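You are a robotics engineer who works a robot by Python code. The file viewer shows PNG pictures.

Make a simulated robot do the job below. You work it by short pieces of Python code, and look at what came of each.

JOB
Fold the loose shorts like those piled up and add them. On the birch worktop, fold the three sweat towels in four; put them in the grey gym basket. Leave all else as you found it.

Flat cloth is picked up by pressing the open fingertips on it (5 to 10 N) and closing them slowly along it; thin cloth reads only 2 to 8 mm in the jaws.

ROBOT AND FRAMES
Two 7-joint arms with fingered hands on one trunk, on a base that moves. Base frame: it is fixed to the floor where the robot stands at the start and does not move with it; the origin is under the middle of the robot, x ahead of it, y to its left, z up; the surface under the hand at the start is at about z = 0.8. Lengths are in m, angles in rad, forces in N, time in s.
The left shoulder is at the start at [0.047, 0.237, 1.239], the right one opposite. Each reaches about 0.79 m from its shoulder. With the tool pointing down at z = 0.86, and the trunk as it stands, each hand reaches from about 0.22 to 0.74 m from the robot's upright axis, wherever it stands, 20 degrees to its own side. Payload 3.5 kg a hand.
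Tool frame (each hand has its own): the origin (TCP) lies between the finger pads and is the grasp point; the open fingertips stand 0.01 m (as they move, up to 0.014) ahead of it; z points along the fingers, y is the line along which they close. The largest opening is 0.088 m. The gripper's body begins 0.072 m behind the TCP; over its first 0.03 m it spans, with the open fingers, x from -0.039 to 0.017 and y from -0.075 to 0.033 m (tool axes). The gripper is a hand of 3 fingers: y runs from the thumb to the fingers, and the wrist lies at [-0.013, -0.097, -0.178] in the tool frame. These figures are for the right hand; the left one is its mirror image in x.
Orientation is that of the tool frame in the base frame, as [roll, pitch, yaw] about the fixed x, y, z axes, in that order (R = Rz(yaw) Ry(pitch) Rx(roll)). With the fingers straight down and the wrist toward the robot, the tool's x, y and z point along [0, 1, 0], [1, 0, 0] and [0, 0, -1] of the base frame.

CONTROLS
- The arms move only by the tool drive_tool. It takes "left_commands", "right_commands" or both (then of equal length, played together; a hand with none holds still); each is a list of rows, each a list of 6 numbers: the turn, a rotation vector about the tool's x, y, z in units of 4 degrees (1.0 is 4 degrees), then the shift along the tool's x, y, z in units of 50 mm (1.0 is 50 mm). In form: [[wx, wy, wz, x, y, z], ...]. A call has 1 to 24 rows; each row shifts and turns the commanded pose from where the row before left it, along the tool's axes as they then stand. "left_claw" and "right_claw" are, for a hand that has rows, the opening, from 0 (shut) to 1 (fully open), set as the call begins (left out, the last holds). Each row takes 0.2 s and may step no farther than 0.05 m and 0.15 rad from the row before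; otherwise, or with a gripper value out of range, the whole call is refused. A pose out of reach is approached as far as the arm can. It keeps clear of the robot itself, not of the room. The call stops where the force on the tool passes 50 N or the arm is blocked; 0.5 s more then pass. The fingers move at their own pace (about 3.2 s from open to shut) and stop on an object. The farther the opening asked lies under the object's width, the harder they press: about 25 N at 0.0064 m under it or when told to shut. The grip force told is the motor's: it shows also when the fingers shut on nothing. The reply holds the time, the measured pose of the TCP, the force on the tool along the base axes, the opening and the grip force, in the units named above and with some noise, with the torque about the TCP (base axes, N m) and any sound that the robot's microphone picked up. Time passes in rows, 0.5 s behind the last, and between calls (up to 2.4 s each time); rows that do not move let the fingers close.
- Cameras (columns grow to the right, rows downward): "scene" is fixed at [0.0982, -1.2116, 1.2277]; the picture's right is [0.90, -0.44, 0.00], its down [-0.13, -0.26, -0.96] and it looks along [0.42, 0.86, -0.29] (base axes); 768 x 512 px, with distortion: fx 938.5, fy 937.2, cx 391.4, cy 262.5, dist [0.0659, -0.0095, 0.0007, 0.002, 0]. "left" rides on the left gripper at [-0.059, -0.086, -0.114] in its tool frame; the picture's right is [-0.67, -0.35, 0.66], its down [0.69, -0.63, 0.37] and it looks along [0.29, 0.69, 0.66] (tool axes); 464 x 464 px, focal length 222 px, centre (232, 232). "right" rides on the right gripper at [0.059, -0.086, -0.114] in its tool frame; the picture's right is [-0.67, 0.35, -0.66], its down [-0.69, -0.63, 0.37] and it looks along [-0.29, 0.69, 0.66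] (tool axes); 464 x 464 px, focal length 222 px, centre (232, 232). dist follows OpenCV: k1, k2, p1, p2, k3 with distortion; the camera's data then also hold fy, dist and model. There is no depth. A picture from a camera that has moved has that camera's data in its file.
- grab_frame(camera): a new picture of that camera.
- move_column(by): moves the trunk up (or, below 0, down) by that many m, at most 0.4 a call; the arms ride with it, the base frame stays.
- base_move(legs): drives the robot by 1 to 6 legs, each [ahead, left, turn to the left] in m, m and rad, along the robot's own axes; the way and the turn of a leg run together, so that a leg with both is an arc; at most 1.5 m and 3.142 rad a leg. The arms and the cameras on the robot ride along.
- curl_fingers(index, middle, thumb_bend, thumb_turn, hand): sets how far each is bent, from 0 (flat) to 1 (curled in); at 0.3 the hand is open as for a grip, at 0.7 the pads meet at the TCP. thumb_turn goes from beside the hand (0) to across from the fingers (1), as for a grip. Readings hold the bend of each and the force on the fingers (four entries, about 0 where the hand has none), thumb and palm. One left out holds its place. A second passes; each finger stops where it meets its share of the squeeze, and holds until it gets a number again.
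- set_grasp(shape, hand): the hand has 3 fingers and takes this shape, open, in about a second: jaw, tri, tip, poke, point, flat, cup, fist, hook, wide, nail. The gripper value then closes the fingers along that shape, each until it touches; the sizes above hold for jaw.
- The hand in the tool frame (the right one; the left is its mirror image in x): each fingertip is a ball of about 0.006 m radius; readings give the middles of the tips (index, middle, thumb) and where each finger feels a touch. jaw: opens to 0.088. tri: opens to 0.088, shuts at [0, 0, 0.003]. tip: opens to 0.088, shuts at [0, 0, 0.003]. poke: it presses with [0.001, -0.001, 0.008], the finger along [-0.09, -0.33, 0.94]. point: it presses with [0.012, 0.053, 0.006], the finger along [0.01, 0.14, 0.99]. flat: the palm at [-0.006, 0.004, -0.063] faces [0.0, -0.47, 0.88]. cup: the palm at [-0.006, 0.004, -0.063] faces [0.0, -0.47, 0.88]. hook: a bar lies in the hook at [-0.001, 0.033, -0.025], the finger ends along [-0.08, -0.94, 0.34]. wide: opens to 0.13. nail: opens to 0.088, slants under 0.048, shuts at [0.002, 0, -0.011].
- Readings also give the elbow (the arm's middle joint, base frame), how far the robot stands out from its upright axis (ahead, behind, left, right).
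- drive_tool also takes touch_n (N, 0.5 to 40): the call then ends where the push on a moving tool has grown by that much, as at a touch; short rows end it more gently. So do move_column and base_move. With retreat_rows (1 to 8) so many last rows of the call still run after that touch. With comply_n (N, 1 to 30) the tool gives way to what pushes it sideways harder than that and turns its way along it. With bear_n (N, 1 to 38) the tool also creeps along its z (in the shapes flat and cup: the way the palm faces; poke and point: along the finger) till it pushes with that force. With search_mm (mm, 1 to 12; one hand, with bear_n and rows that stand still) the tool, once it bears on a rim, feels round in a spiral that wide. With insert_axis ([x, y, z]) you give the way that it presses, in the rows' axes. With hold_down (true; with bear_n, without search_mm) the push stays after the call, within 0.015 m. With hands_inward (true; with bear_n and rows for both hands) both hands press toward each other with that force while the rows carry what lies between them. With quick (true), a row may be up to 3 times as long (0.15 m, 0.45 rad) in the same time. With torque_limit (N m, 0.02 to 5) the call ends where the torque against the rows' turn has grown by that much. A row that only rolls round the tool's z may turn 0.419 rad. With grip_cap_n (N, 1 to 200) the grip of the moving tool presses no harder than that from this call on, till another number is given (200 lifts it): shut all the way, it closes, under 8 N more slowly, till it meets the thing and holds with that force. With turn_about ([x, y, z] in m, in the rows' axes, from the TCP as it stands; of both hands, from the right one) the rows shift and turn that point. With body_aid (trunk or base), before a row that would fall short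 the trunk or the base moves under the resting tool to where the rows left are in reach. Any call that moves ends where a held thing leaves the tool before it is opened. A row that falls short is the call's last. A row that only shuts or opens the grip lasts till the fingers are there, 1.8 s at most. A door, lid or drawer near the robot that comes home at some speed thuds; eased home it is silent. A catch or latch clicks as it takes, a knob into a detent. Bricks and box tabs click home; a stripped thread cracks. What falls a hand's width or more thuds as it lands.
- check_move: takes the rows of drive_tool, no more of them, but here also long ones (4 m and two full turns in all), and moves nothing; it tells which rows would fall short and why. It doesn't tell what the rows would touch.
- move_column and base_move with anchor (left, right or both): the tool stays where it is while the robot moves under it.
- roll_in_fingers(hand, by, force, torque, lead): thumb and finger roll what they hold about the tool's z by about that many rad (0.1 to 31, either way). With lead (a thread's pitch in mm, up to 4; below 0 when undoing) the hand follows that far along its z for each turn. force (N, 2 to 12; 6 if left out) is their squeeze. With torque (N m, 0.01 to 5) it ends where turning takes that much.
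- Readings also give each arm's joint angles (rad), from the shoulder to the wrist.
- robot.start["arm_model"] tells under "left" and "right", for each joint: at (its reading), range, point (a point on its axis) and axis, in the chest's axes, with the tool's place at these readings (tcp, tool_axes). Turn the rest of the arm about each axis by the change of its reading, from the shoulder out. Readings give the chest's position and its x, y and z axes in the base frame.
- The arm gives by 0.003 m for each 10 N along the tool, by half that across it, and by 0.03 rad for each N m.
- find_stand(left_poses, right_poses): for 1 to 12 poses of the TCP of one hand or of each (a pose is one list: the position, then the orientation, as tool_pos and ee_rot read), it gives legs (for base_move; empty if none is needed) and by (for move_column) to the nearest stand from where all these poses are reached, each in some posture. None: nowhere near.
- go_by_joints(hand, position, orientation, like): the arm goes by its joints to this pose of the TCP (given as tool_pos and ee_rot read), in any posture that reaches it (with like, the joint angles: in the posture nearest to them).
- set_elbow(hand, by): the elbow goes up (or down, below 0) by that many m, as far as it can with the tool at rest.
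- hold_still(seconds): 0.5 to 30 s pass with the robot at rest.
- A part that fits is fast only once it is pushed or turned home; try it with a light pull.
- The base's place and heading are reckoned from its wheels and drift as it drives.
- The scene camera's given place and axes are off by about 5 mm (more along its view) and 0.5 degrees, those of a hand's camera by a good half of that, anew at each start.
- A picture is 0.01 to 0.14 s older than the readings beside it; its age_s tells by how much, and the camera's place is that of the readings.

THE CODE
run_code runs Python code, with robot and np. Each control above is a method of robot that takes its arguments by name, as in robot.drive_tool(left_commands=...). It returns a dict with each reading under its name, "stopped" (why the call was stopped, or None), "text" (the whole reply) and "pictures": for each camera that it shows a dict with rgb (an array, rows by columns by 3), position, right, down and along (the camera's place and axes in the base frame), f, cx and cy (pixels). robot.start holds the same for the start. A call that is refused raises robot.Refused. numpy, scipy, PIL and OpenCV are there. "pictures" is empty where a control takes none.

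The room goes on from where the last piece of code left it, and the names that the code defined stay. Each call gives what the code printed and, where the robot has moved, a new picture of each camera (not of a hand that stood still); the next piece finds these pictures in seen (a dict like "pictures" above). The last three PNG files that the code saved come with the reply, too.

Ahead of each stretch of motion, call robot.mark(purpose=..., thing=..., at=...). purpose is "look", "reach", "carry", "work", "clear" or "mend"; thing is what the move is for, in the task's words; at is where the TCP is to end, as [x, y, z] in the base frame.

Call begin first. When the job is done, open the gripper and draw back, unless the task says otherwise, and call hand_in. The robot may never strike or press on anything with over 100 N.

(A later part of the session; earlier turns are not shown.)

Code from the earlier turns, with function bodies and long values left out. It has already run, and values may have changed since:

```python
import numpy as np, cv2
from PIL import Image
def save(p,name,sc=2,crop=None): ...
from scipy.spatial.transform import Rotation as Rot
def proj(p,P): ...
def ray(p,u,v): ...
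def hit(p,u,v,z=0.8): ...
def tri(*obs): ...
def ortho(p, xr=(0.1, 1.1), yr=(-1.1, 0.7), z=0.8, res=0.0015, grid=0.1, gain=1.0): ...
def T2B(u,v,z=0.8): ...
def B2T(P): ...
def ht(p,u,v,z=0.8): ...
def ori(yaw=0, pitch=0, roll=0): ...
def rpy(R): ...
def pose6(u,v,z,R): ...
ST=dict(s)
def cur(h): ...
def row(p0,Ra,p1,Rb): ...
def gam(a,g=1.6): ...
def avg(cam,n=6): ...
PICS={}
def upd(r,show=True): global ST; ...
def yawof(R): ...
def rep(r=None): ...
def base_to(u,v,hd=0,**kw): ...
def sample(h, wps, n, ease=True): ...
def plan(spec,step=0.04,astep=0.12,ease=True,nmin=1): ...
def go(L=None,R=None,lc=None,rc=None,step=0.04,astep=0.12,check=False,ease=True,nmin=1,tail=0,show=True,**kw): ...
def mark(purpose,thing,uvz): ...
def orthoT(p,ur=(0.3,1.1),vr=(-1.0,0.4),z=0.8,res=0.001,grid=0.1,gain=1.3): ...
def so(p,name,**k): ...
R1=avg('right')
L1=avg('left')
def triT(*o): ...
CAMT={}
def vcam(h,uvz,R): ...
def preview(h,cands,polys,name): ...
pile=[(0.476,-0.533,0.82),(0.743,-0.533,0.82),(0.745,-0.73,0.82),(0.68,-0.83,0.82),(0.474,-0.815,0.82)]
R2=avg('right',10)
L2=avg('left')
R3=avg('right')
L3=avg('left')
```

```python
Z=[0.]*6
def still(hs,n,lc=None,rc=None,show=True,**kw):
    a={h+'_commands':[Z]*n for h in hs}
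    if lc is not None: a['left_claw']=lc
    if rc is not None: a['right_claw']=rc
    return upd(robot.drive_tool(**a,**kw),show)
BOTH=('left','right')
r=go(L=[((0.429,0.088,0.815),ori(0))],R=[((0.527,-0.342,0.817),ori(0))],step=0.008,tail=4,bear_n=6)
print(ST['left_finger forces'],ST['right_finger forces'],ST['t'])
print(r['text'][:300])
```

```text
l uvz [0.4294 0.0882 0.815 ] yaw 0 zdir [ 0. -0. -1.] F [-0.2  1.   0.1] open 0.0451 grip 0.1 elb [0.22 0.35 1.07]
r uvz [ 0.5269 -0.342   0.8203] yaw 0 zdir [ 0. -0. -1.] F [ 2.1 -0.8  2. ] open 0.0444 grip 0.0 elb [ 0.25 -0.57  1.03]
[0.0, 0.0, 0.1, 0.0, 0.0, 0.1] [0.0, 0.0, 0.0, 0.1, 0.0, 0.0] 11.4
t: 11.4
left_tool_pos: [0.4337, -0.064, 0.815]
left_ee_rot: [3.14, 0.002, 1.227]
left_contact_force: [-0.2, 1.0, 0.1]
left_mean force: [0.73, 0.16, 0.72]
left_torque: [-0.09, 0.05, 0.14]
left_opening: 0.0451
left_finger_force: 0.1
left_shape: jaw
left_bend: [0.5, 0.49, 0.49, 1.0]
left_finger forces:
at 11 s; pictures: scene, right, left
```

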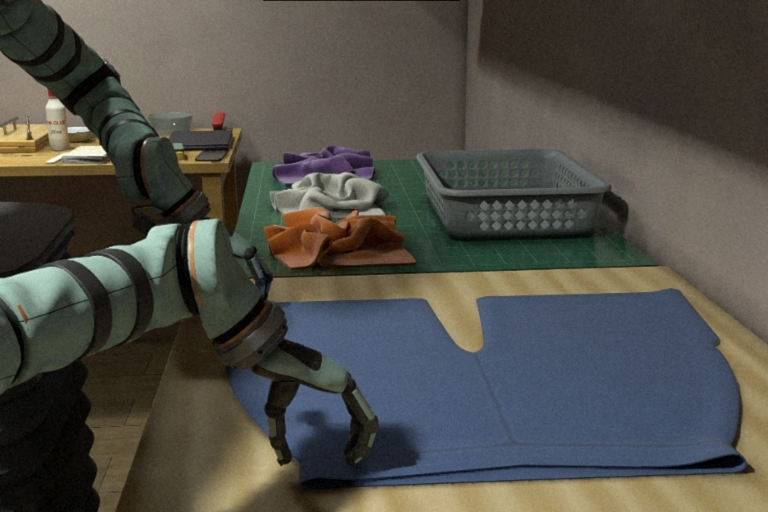

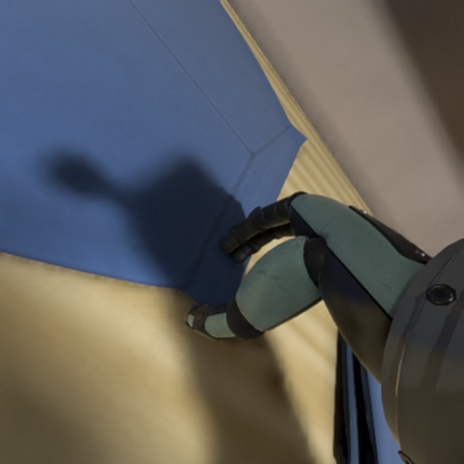

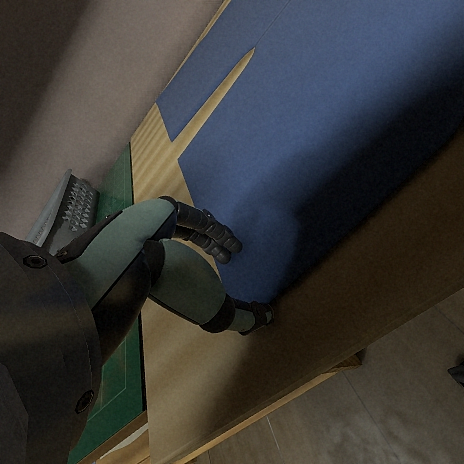

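```python
r=still(BOTH,7,bear_n=6)
print(ST['left_finger forces'],ST['right_finger forces'],ST['t'],ST.get('left_mean force'),ST.get('right_mean force'))
print(r['text'])
```

```text
l uvz [0.4294 0.0883 0.8112] yaw -0 zdir [ 0.  0. -1.] F [-1.1  0.5  6.5] open 0.0454 grip 0.1 elb [0.22 0.35 1.07]
r uvz [ 0.5266 -0.3422  0.8144] yaw 0 zdir [ 0. -0. -1.] F [ 2.8 -0.9  1.6] open 0.0444 grip 0.0 elb [ 0.24 -0.57  1.03]
[0.1, 0.1, 0.0, 0.0, 0.0, 0.0] [0.0, 0.0, 0.0, 0.1, 0.1, 0.0] 13.3 [0.45, 0.27, 4.22] [2.04, -0.93, 1.81]
t: 13.3
left_tool_pos: [0.4337, -0.0639, 0.8112]
left_ee_rot: [3.141, -0.002, 1.218]
left_contact_force: [-1.1, 0.5, 6.5]
left_mean force: [0.45, 0.27, 4.22]
left_torque: [0.03, -0.18, 0.14]
left_opening: 0.0454
left_finger_force: 0.1
left_shape: jaw
left_bend: [0.5, 0.49, 0.49, 1.0]
left_finger forces: [0.1, 0.1, 0.0, 0.0, 0.0, 0.0]
left_fingertips: [[-0.0049, 0.0291, 0.0033], [0.0089, 0.0277, 0.0035], [0.0007, -0.0284, 0.0026]]
left_joint angles: [0.347, 1.051, -1.096, 2.238, 0.44, -1.414, 1.806]
left_elbow: [0.326, 0.257, 1.07]
right_tool_pos: [0.3778, -0.5017, 0.8144]
right_ee_rot: [3.14, 0.004, 1.225]
right_contact_force: [2.8, -0.9, 1.6]
right_mean force: [2.04, -0.93, 1.81]
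right_torque: [0.24, 0.45, 0.11]
right_opening: 0.0444
right_finger_force: 0.0
right_shape: jaw
right_bend: [0.5, 0.49, 0.52, 1.0]
right_finger forces: [0.0, 0.0, 0.0, 0.1, 0.1, 0.0]
right_fingertips: [[0.0052, 0.0289, 0.0031], [-0.0095, 0.029, 0.003], [0.0005, -0.0293, 0.0019]]
right_joint angles: [0.361, 0.836, -0.805, 1.97, 0.607, -1.374, 1.457]
right_elbow: [0.034, -0.621, 1.029]
left joints allow a turn about the tool's z of: [5.585, -1.745]
right joints allow a turn about the tool's z of: [1.571, -0.873]
trunk travel left (down, up): [-0.305, 0.149]
robot x, y, heading: [0.0555, -0.1611, -0.344]
stands out: [0.48, 0.26, 0.55, 0.52]
chest position: [0.0423, -0.1548, 1.2298]
chest axes: [[0.9405, -0.334, -0.0617], [0.3347, 0.9423, 0.0], [0.0581, -0.0207, 0.9981]]
at 13 s; pictures: scene, right, left
```

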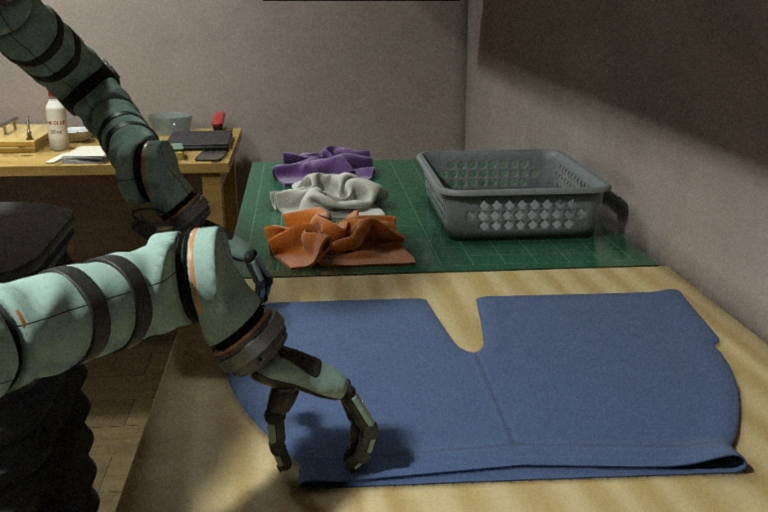

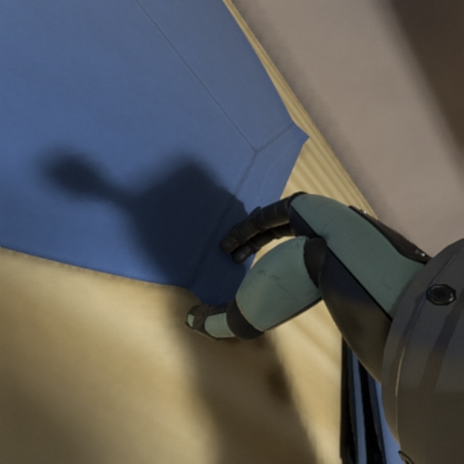

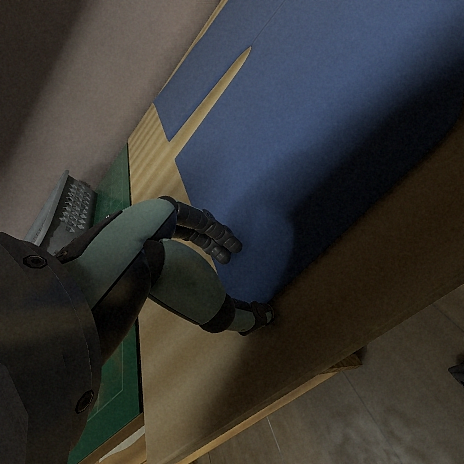

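```python
r=go(R=[((0.5268,-0.342,0.8105),ori(0))],tail=1)
r=still(BOTH,3,bear_n=7)
print(ST['left_finger forces'],ST['right_finger forces'],ST['t'],ST.get('left_mean force'),ST.get('right_mean force'))
if ST['right_contact_force'][2]>4.5:
    r=still(BOTH,9,lc=0,rc=0,bear_n=7)
    print(ST['left_finger forces'],ST['right_finger forces'],ST['t'],ST['left_fingertips'],ST['right_fingertips'])
R3=avg('right');L3=avg('left');S3=avg('scene')
save(gam(R3['rgb'],1.8),'a.png',4,(110,180,330,380))
save(gam(L3['rgb'],1.9),'b.png',4,(134,180,354,380))
save(gam(S3['rgb'],1.5),'c.png',4,(200,330,440,512))
```

```text
l uvz [0.4294 0.0883 0.8114] yaw -0 zdir [ 0.  0. -1.] F [-0.7  0.   6.6] open 0.0451 grip 0.1 elb [0.22 0.35 1.07]
r uvz [ 0.5273 -0.3422  0.8118] yaw 0 zdir [ 0.01 -0.   -1.  ] F [ 1.3 -0.8  5.7] open 0.0449 grip 0.0 elb [ 0.24 -0.57  1.03]
l uvz [0.4291 0.0881 0.8112] yaw -0 zdir [ 0. -0. -1.] F [-0.3 -0.4  7.2] open 0.0466 grip 0.1 elb [0.22 0.35 1.07]
r uvz [ 0.5269 -0.342   0.812 ] yaw 0 zdir [ 0.01 -0.   -1.  ] F [ 0.8 -1.2  7.9] open 0.0454 grip 0.0 elb [ 0.24 -0.57  1.03]
[0.1, 0.1, 0.0, 0.0, 0.1, 0.0] [0.0, 0.1, 0.1, 0.0, 0.0, 0.1] 15.2 [-0.69, -0.29, 6.37] [1.13, -0.98, 7.06]
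l uvz [0.4296 0.088  0.8125] yaw -0 zdir [-0.  0. -1.] F [0.2 1.9 7.4] open 0.0 grip 25.0 elb [0.22 0.35 1.07]
r uvz [ 0.5276 -0.3418  0.8128] yaw 0 zdir [ 0. -0. -1.] F [ 1.9 -1.1  7. ] open 0.0 grip 25.3 elb [ 0.24 -0.57  1.03]
[0.0, 0.0, 0.0, 0.0, 0.0, 0.0] [0.0, 0.0, 0.0, 0.0, 0.1, 0.1] 19.4 [[-0.0046, 0.0034, 0.0042], [0.0067, 0.0045, 0.0038], [-0.0017, -0.0091, 0.0044]] [[0.0057, 0.0041, 0.0036], [-0.0084, 0.0024, 0.0026], [0.0011, -0.0109, 0.0038]]
at 19 s; pictures: scene, right, left, a.png, b.png, c.png
```

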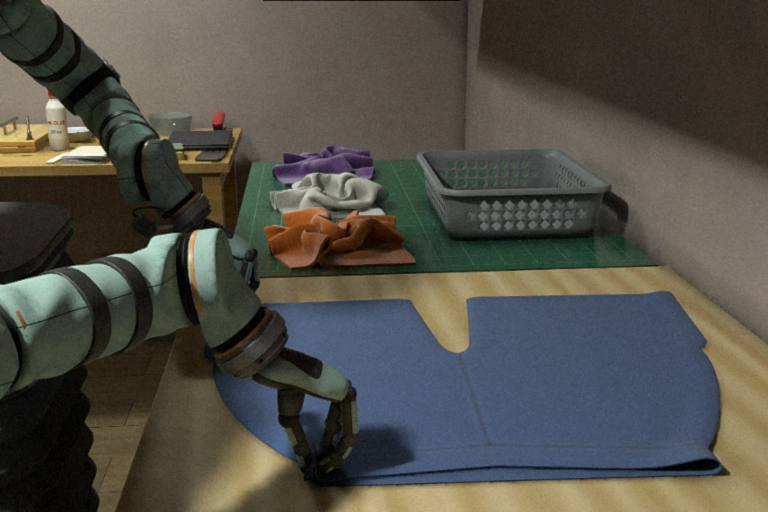

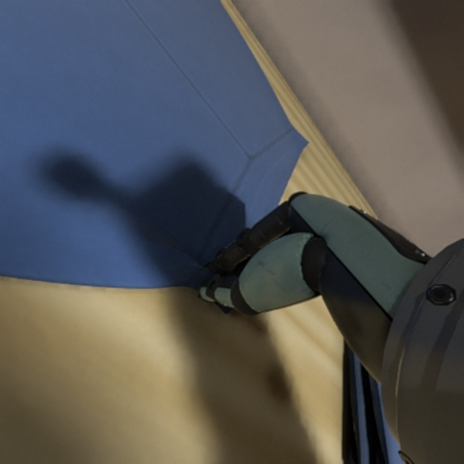

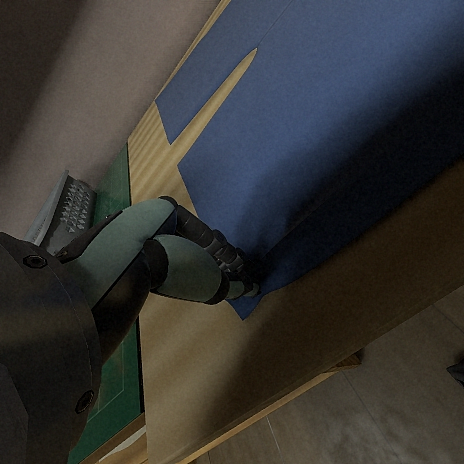

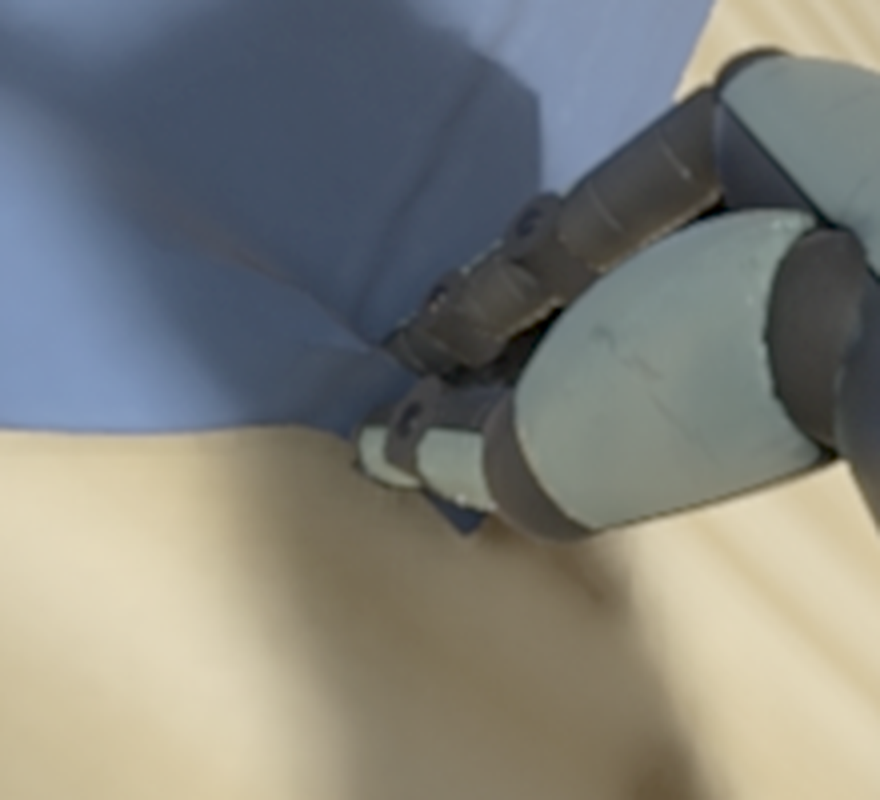

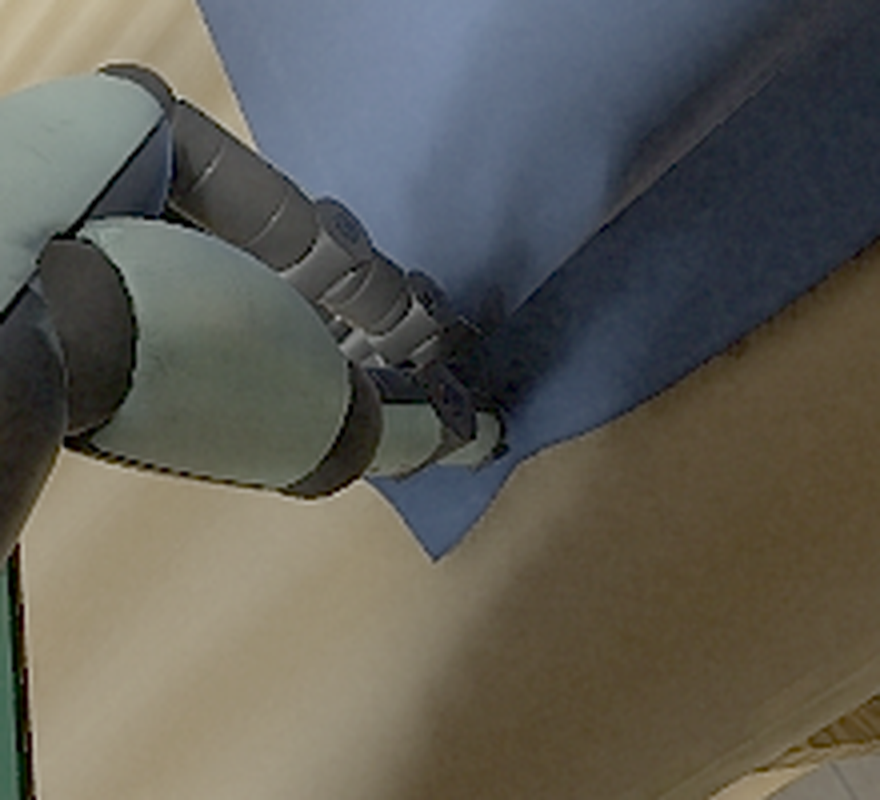

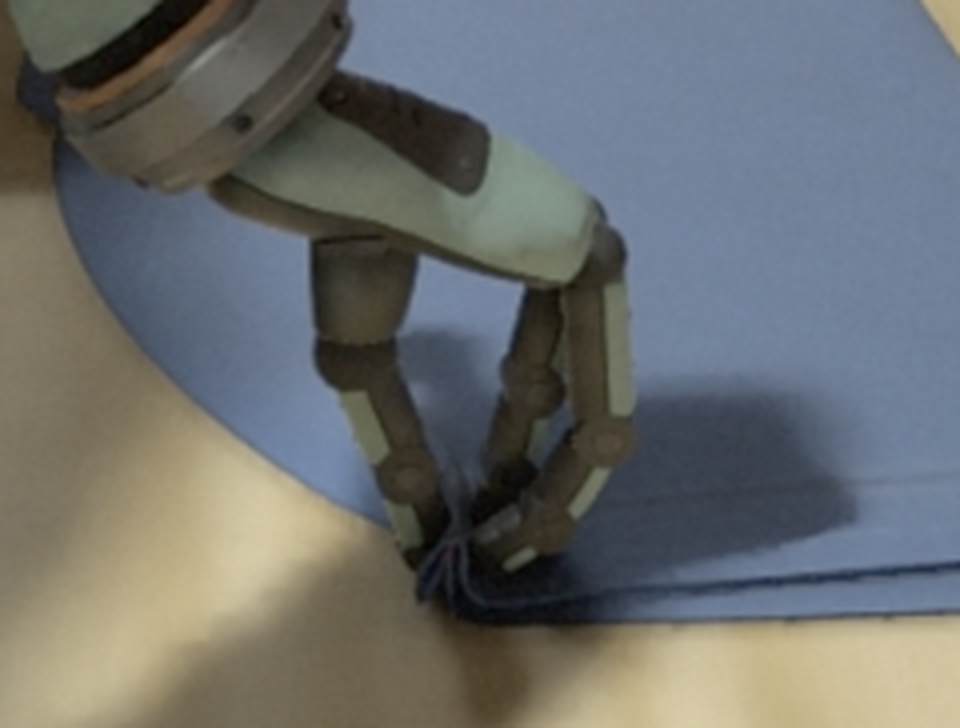

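```python
Lw=[((0.425,0.088,0.86),ori(0)),((0.39,0.086,0.92),ori(0))];Rw=[((0.523,-0.342,0.85),ori(0)),((0.485,-0.342,0.89),ori(0))]
go(L=Lw,R=Rw,check=True,step=0.02)
mark('work','loose shorts',(0.39,0.086,0.92))
r=go(L=Lw,R=Rw,step=0.02)
def pics(n=4,cams=('scene','left','right')):
    for c in cams: PICS[c]=avg(c,n)
pics()
save(gam(PICS['scene']['rgb'],1.4),'a.png',2,(100,180,768,512))
print(ST['left_joint angles'],ST['right_joint angles'])
```

```text
7 rows: left hand would fall short: row 6, 7 (row 6: joint 4 at its end (1 is at the shoulder); short by 0.018 m and 0.0 rad; the last pose is in reach with the trunk moved by 0.05 m; with body_aid the robot looks for a place from which the rows are in reach)
l uvz [0.4074 0.0859 0.8967] yaw 0 zdir [ 0.  0. -1.] F [ 0.7 -2.2  0.2] open 0.0 grip 25.0 elb [0.13 0.31 1.  ]
r uvz [ 0.4917 -0.3426  0.8836] yaw -0 zdir [-0.01  0.01 -1.  ] F [ 2.6 -0.4  0.2] open 0.0 grip 24.7 elb [ 0.23 -0.59  1.05]
  > left hand out of reach, approached as far as the arm can: row 6 (row 6: joint 4 at its end (1 is at the shoulder); short by 0.018 m and 0.0 rad)
[-0.04, 0.757, -0.487, 2.508, 0.705, -1.813, 1.412] [0.333, 0.925, -0.705, 2.25, 0.803, -1.641, 1.576]
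at 22 s; pictures: scene, right, left, a.png
```

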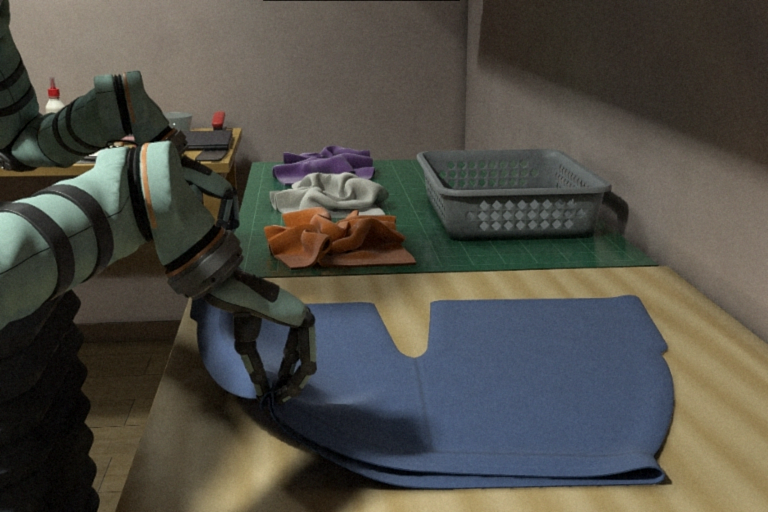

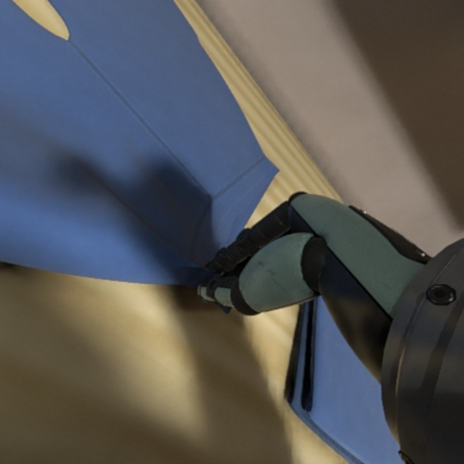

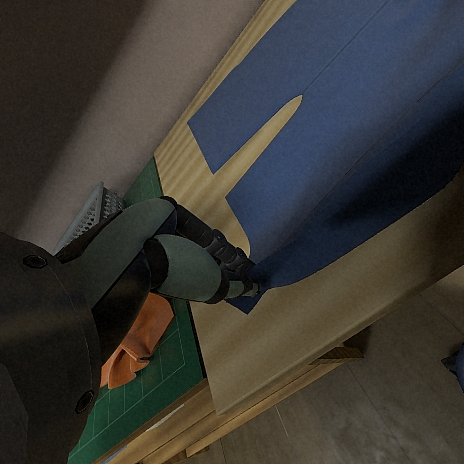

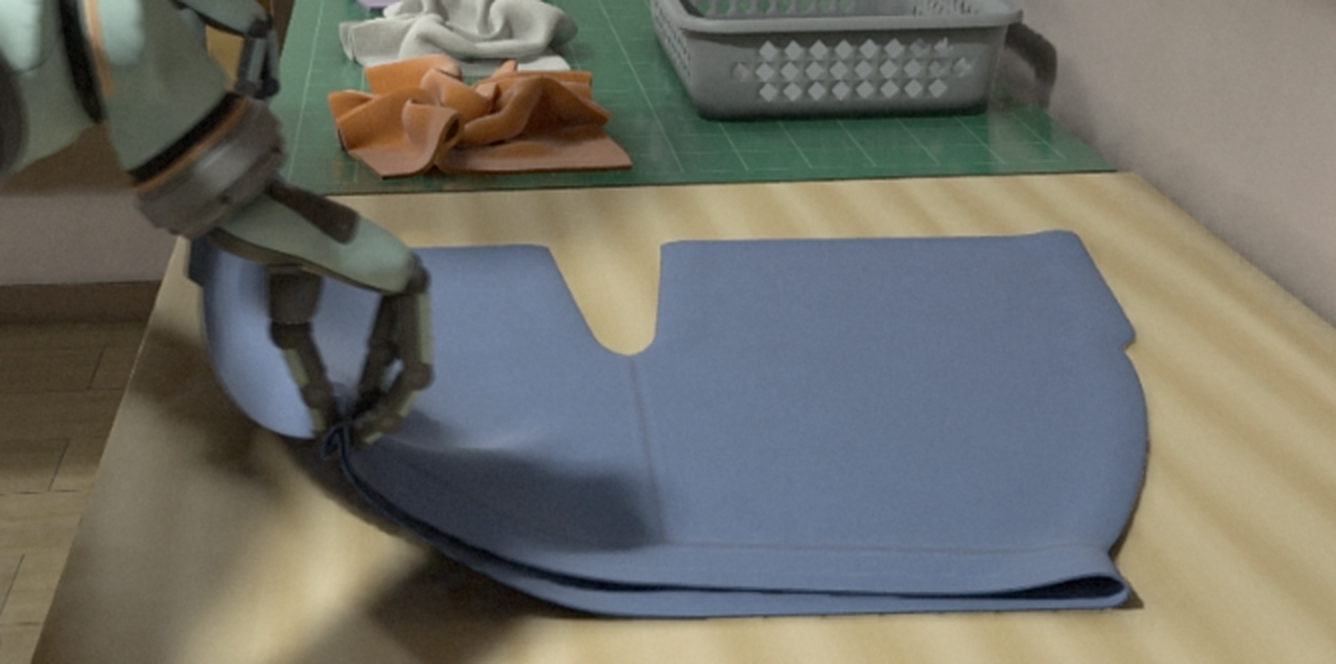

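```python
Sx,Lx,Rx=PICS['scene'],PICS['left'],PICS['right']
print('far hem',ht(Sx,638,298,0.806),ht(Lx,188,123,0.806))
print('far hem in',ht(Sx,431,302,0.803),ht(Lx,213,174,0.803))
print('crotch',ht(Sx,415,358,0.803),ht(Lx,301,96,0.803),ht(Rx,68,40,0.803))
print('far waist',ht(Sx,664,477,0.806),ht(Rx,279,170,0.808))
print('waist mid',ht(Sx,432,451,0.803),ht(Rx,213,197,0.803))
print(B2T(ST['chest position']))
```

```text
far hem [0.972 0.087 0.806] [0.954 0.077 0.806]
far hem in [0.687 0.108 0.803] [0.687 0.095 0.803]
crotch [ 0.64  -0.089  0.803] [ 0.639 -0.084  0.803] [ 0.638 -0.096  0.803]
far waist [ 0.822 -0.388  0.806] [ 0.825 -0.39   0.808]
waist mid [ 0.627 -0.316  0.803] [ 0.63  -0.319  0.803]
[ 0.09169426 -0.13146716  1.2303    ]
at 22 s; pictures: none, as the robot has not moved
```

```python
def ok(L=None,R=None,step=0.04,astep=0.12):
    spec={}
    if L is not None: spec['left']=L
    if R is not None: spec['right']=R
    rows=plan(spec,step,astep)
    n=len(next(iter(rows.values())))
    if n>24:
        # merge rows for the check
        k=int(np.ceil(n/24)); new={}
        for h in rows:
            p,Rm=cur(h); ps=[(p,Rm)]
            for rw in rows[h]:
                p=p+Rm@(np.array(rw[3:])*0.05); Rm=Rm@Rot.from_rotvec(np.radians(np.array(rw[:3])*4)).as_matrix(); ps.append((p,Rm))
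            idx=list(range(0,n,k))+[n]
            new[h]=[row(*ps[a],*ps[b]) for a,b in zip(idx[:-1],idx[1:])]
        rows=new
    t=robot.check_move(**{h+'_commands':rows[h] for h in rows})['text']
    good='fall short' not in t
    if not good: print('CHECK:',' | '.join(l for l in t.split('\n') if 'fingertips' not in l))
    return good
def mv(L=None,R=None,**k):
    if not ok(L,R,k.get('step',0.04),k.get('astep',0.12)): raise RuntimeError('not in reach; nothing moved')
    return go(L=L,R=R,**k)
mark('work','loose shorts',(0.32,0.086,0.90))
r=base_to(0.017,-0.133,0.3)
mark('work','loose shorts',(0.46,0.08,1.02))
r=mv(L=[((0.37,0.086,0.97),ori(0)),((0.45,0.083,1.02),ori(0))],R=[((0.43,-0.343,0.925),ori(0)),((0.48,-0.346,0.945),ori(0))],step=0.025)
pics()
save(gam(PICS['scene']['rgb'],1.4),'a.png',2,(0,100,768,512))
```

```text
l uvz [0.3178 0.085  0.8962] yaw 0 zdir [ 0.  0. -1.] F [-0.6  0.7  0.9] open 0.0 grip 25.4 elb [0.04 0.31 1.  ]
r uvz [ 0.4023 -0.3439  0.8836] yaw -0 zdir [-0.01  0.01 -1.  ] F [ 1.  -0.6 -0.6] open 0.0 grip 24.7 elb [ 0.14 -0.59  1.05]
base [ 0.013 -0.131  0.   ] 0.6
CHECK: left hand would fall short: row 2, 3 (row 2: joint 4 at its end (1 is at the shoulder); short by 0.02 m and 0.0 rad; another posture of the arm reaches the last pose; with body_aid the robot looks for a place from which the rows are in reach)
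Traceback (most recent call last):
  File "code19", line 28, in <module>
    r=mv(L=[((0.37,0.086,0.97),ori(0)),((0.45,0.083,1.02),ori(0))],R=[((0.43,-0.343,0.925),ori(0)),((0.48,-0.346,0.945),ori(0))],step=0.025)
  File "code19", line 23, in mv
    if not ok(L,R,k.get('step',0.04),k.get('astep',0.12)): raise RuntimeError('not in reach; nothing moved')
                                                           ^^^^^^^^^^^^^^^^^^^^^^^^^^^^^^^^^^^^^^^^^^^^^^^^^
RuntimeError: not in reach; nothing moved
at 24 s; pictures: scene, right, left
```

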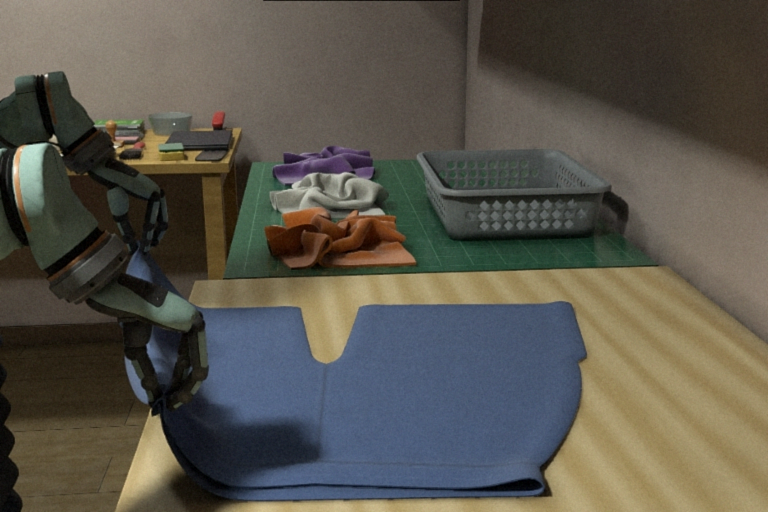

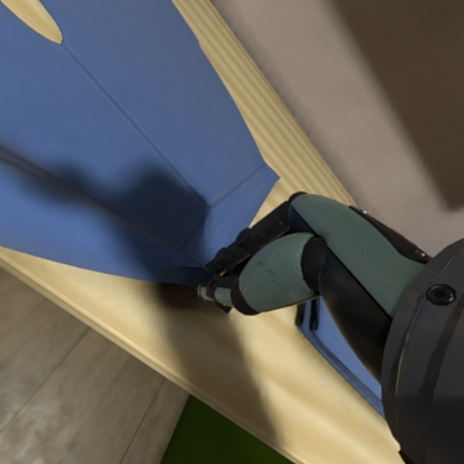

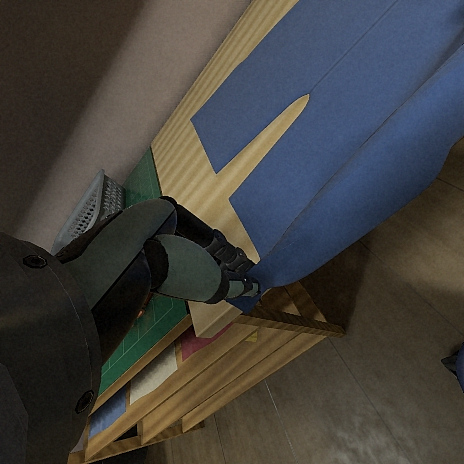

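```python
pics()
Sx,Lx,Rx=PICS['scene'],PICS['left'],PICS['right']
print('far hem',ht(Sx,571,303,0.806),ht(Lx,191,119,0.806))
print('crotch',ht(Sx,326,364,0.803),ht(Lx,308,94,0.803),ht(Rx,61,43,0.803))
print('far waist',ht(Sx,544,489,0.806),ht(Rx,279,175,0.808))
print('waist mid',ht(Sx,320,461,0.803),ht(Rx,207,207,0.803))
r=mv(L=[((0.40,0.086,0.965),ori(0)),((0.47,0.082,1.01),ori(0))],R=[((0.44,-0.346,0.92),ori(0)),((0.48,-0.35,0.94),ori(0))],step=0.025)
mark('work','loose shorts',(0.57,0.08,1.01))
r=base_to(0.115,-0.133,0.3)
pics()
save(gam(PICS['scene']['rgb'],1.4),'a.png',2,(0,60,768,512))
```

```text
far hem [0.875 0.076 0.806] [0.86  0.062 0.806]
crotch [ 0.535 -0.097  0.803] [ 0.538 -0.09   0.803] [ 0.538 -0.101  0.803]
far waist [ 0.712 -0.398  0.806] [ 0.722 -0.397  0.808]
waist mid [ 0.521 -0.324  0.803] [ 0.52  -0.323  0.803]
l uvz [0.4707 0.0818 1.0099] yaw 0 zdir [ 0.  0. -1.] F [-1.   0.2 -0.1] open 0.0 grip 25.0 elb [0.21 0.27 1.03]
r uvz [ 0.4806 -0.3494  0.9389] yaw 0 zdir [ 0.  0. -1.] F [ 1.2 -1.2  1.2] open 0.0 grip 25.3 elb [ 0.2  -0.58  1.07]
l uvz [0.5751 0.0761 1.0097] yaw -0 zdir [ 0.  0. -1.] F [-1.2 -0.1  0.4] open 0.0 grip 24.6 elb [0.32 0.27 1.03]
r uvz [ 0.5821 -0.3547  0.9391] yaw -0 zdir [-0.  0. -1.] F [ 2.3 -0.4  1.4] open 0.0 grip 25.1 elb [ 0.3  -0.59  1.07]
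base [ 0.119 -0.137  0.   ] -0.2
at 32 s; pictures: scene, right, left, a.png
```

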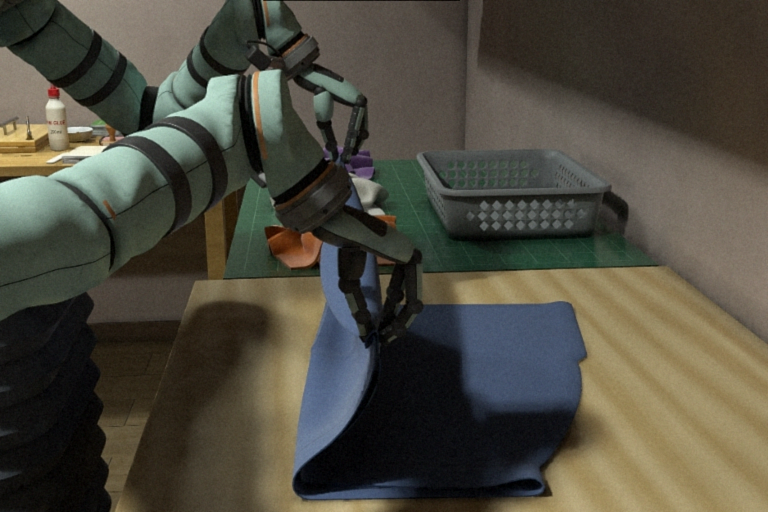

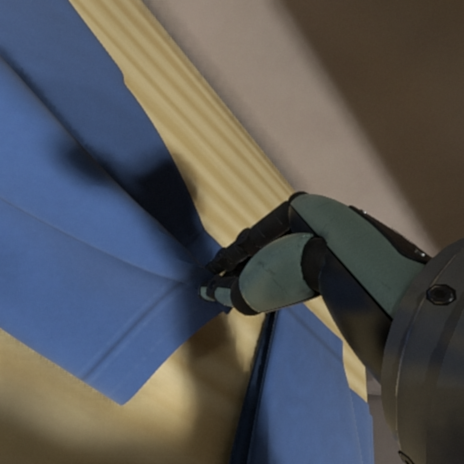

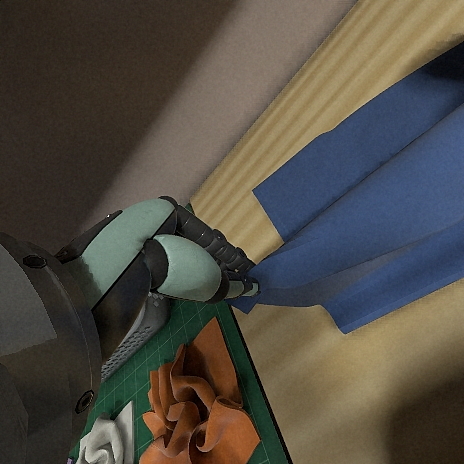

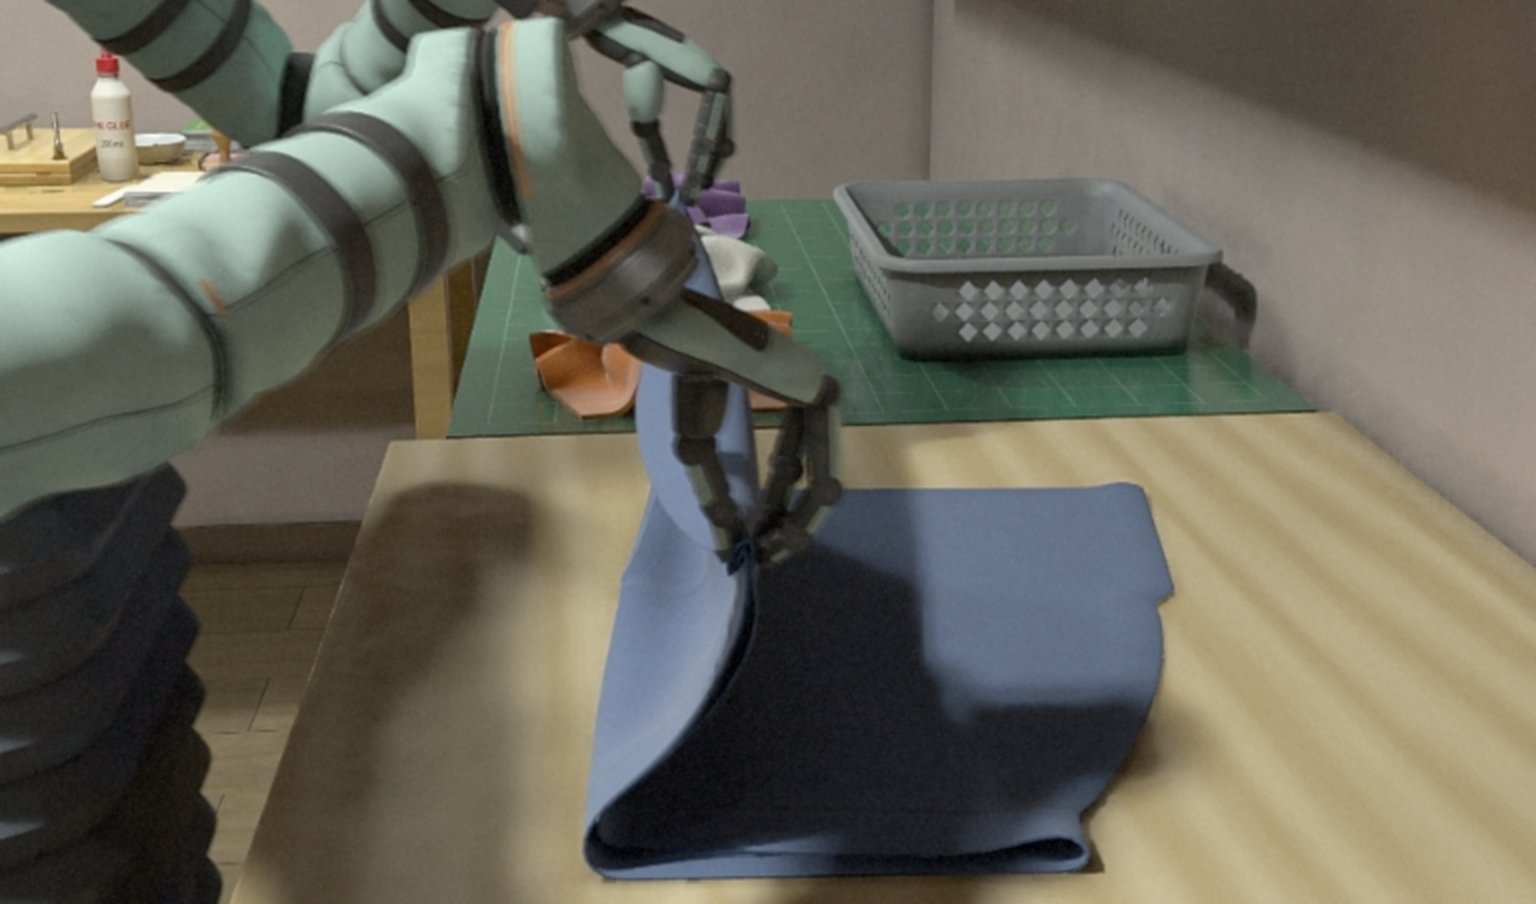

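```python
mark('work','loose shorts',(0.825,0.046,0.83))
r=upd(robot.move_column(by=-0.11,anchor='both'))
print(B2T(ST['chest position']),ST['chest axes'],ST['stands out'],ST['trunk travel left (down, up)'])
Lw=[((0.70,0.06,0.97),ori(-2)),((0.815,0.048,0.85),ori(-4))];Rw=[((0.635,-0.362,0.91),ori(-2)),((0.678,-0.367,0.845),ori(-4))]
r=mv(L=Lw,R=Rw,step=0.025)
pics()
save(gam(PICS['scene']['rgb'],1.4),'a.png',2,(0,60,768,512))
save(gam(PICS['left']['rgb'],1.8),'b.png',3,(120,120,400,400))
save(gam(PICS['right']['rgb'],1.6),'c.png',3,(60,120,340,400))
```

```text
l uvz [0.5744 0.0761 1.0109] yaw -0 zdir [ 0.  0. -1.] F [ 1.1 -0.9  1.6] open 0.0 grip 25.1 elb [0.39 0.31 1.03]
r uvz [ 0.5812 -0.3546  0.9408] yaw -0 zdir [ 0.  0. -1.] F [2.2 0.9 1. ] open 0.0 grip 25.0 elb [ 0.36 -0.61  1.03]
[ 0.14245251 -0.13438264  1.1191    ] [[0.9248, -0.3369, -0.177], [0.3423, 0.9396, 0.0001], [0.1663, -0.0607, 0.9842]] [0.5, 0.25, 0.52, 0.55] [-0.196, 0.259]
l uvz [0.8149 0.0477 0.8486] yaw -4 zdir [-0.  0. -1.] F [-0.5  1.   1.5] open 0.0 grip 24.7 elb [0.46 0.18 0.98]
r uvz [ 0.6782 -0.3672  0.8431] yaw -4 zdir [-0.  0. -1.] F [ 1.1 -0.2  3.2] open 0.0 grip 24.9 elb [ 0.37 -0.57  0.97]
at 38 s; pictures: scene, right, left, a.png, b.png, c.png
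```

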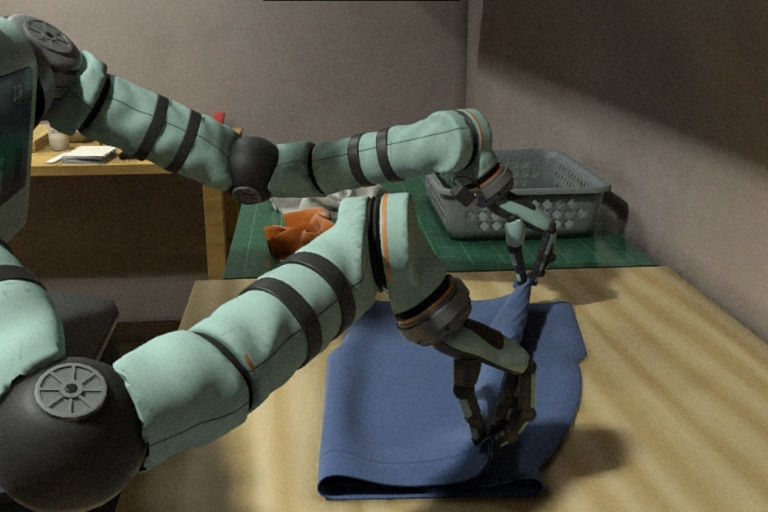

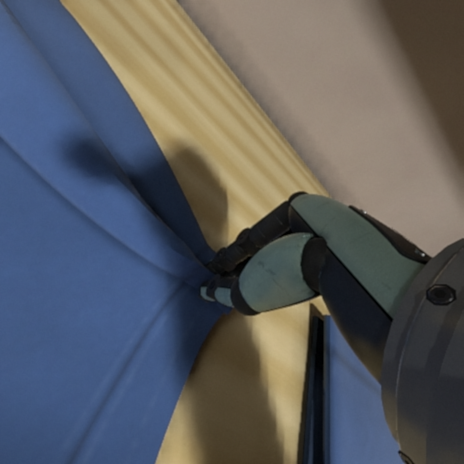

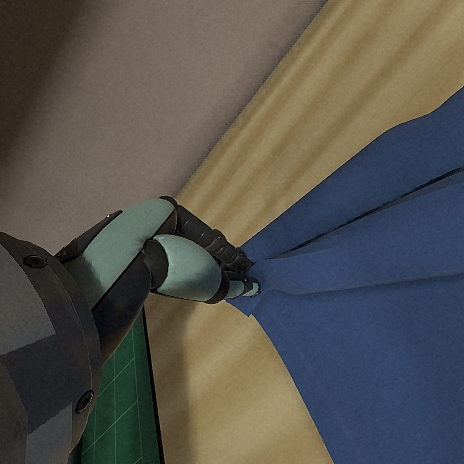

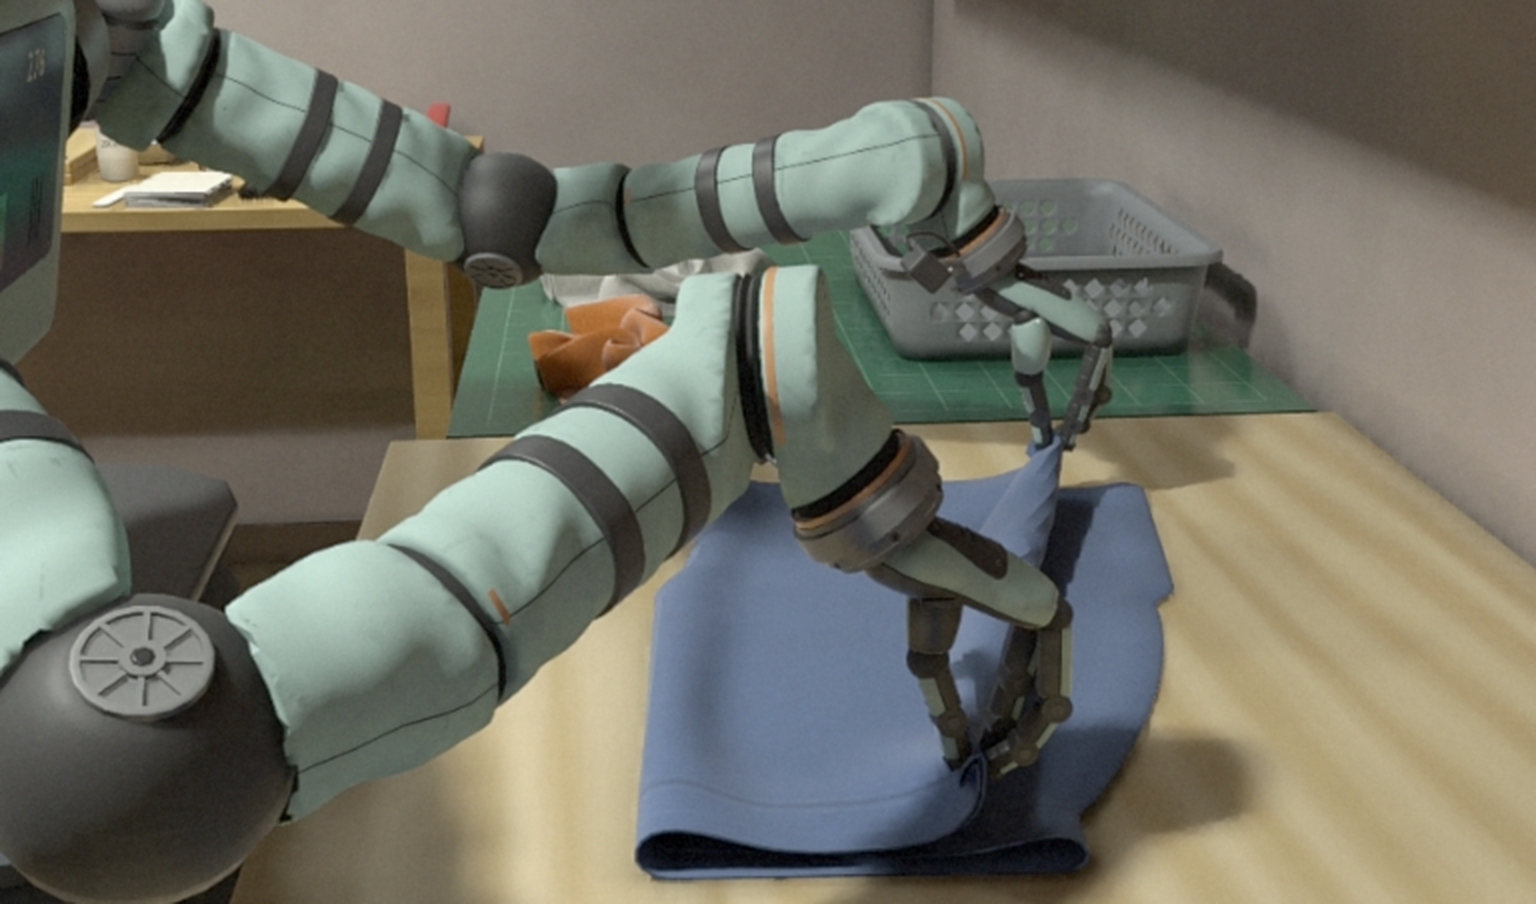

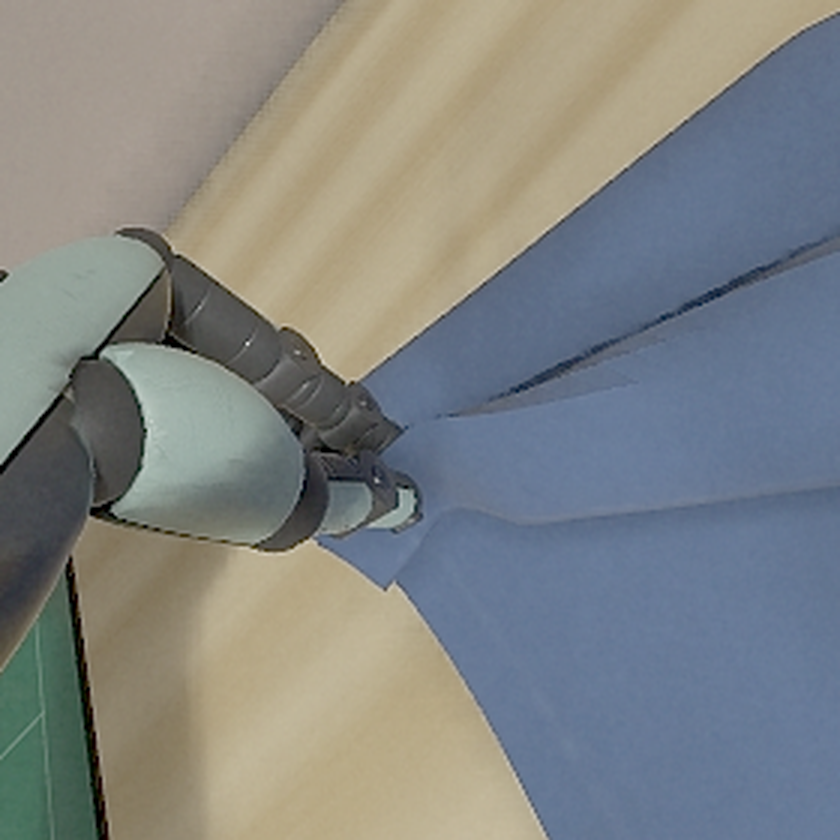

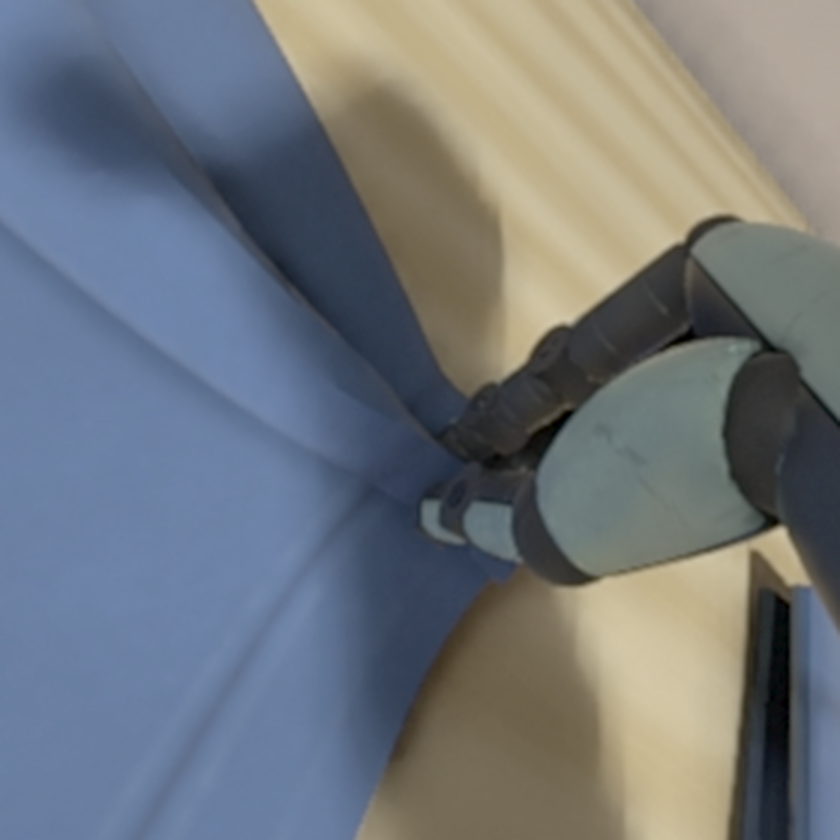

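```python
Sx,Lx,Rx=PICS['scene'],PICS['left'],PICS['right']
print('fold at waist',ht(Sx,318.5,488,0.81),'crotch',ht(Sx,328,357,0.805),'far waist',ht(Sx,544,489,0.806))
so(Sx,'a.png',ur=(0.4,1.0),vr=(-0.5,0.2),z=0.805,res=0.0007,gain=1.6,grid=0.05)
so(Lx,'b.png',ur=(0.4,1.0),vr=(-0.5,0.2),z=0.805,res=0.0007,gain=1.6,grid=0.05)
```

```text
fold at waist [ 0.518 -0.384  0.81 ] crotch [ 0.538 -0.081  0.805] far waist [ 0.712 -0.398  0.806]
at 38 s; pictures: a.png, b.png
```

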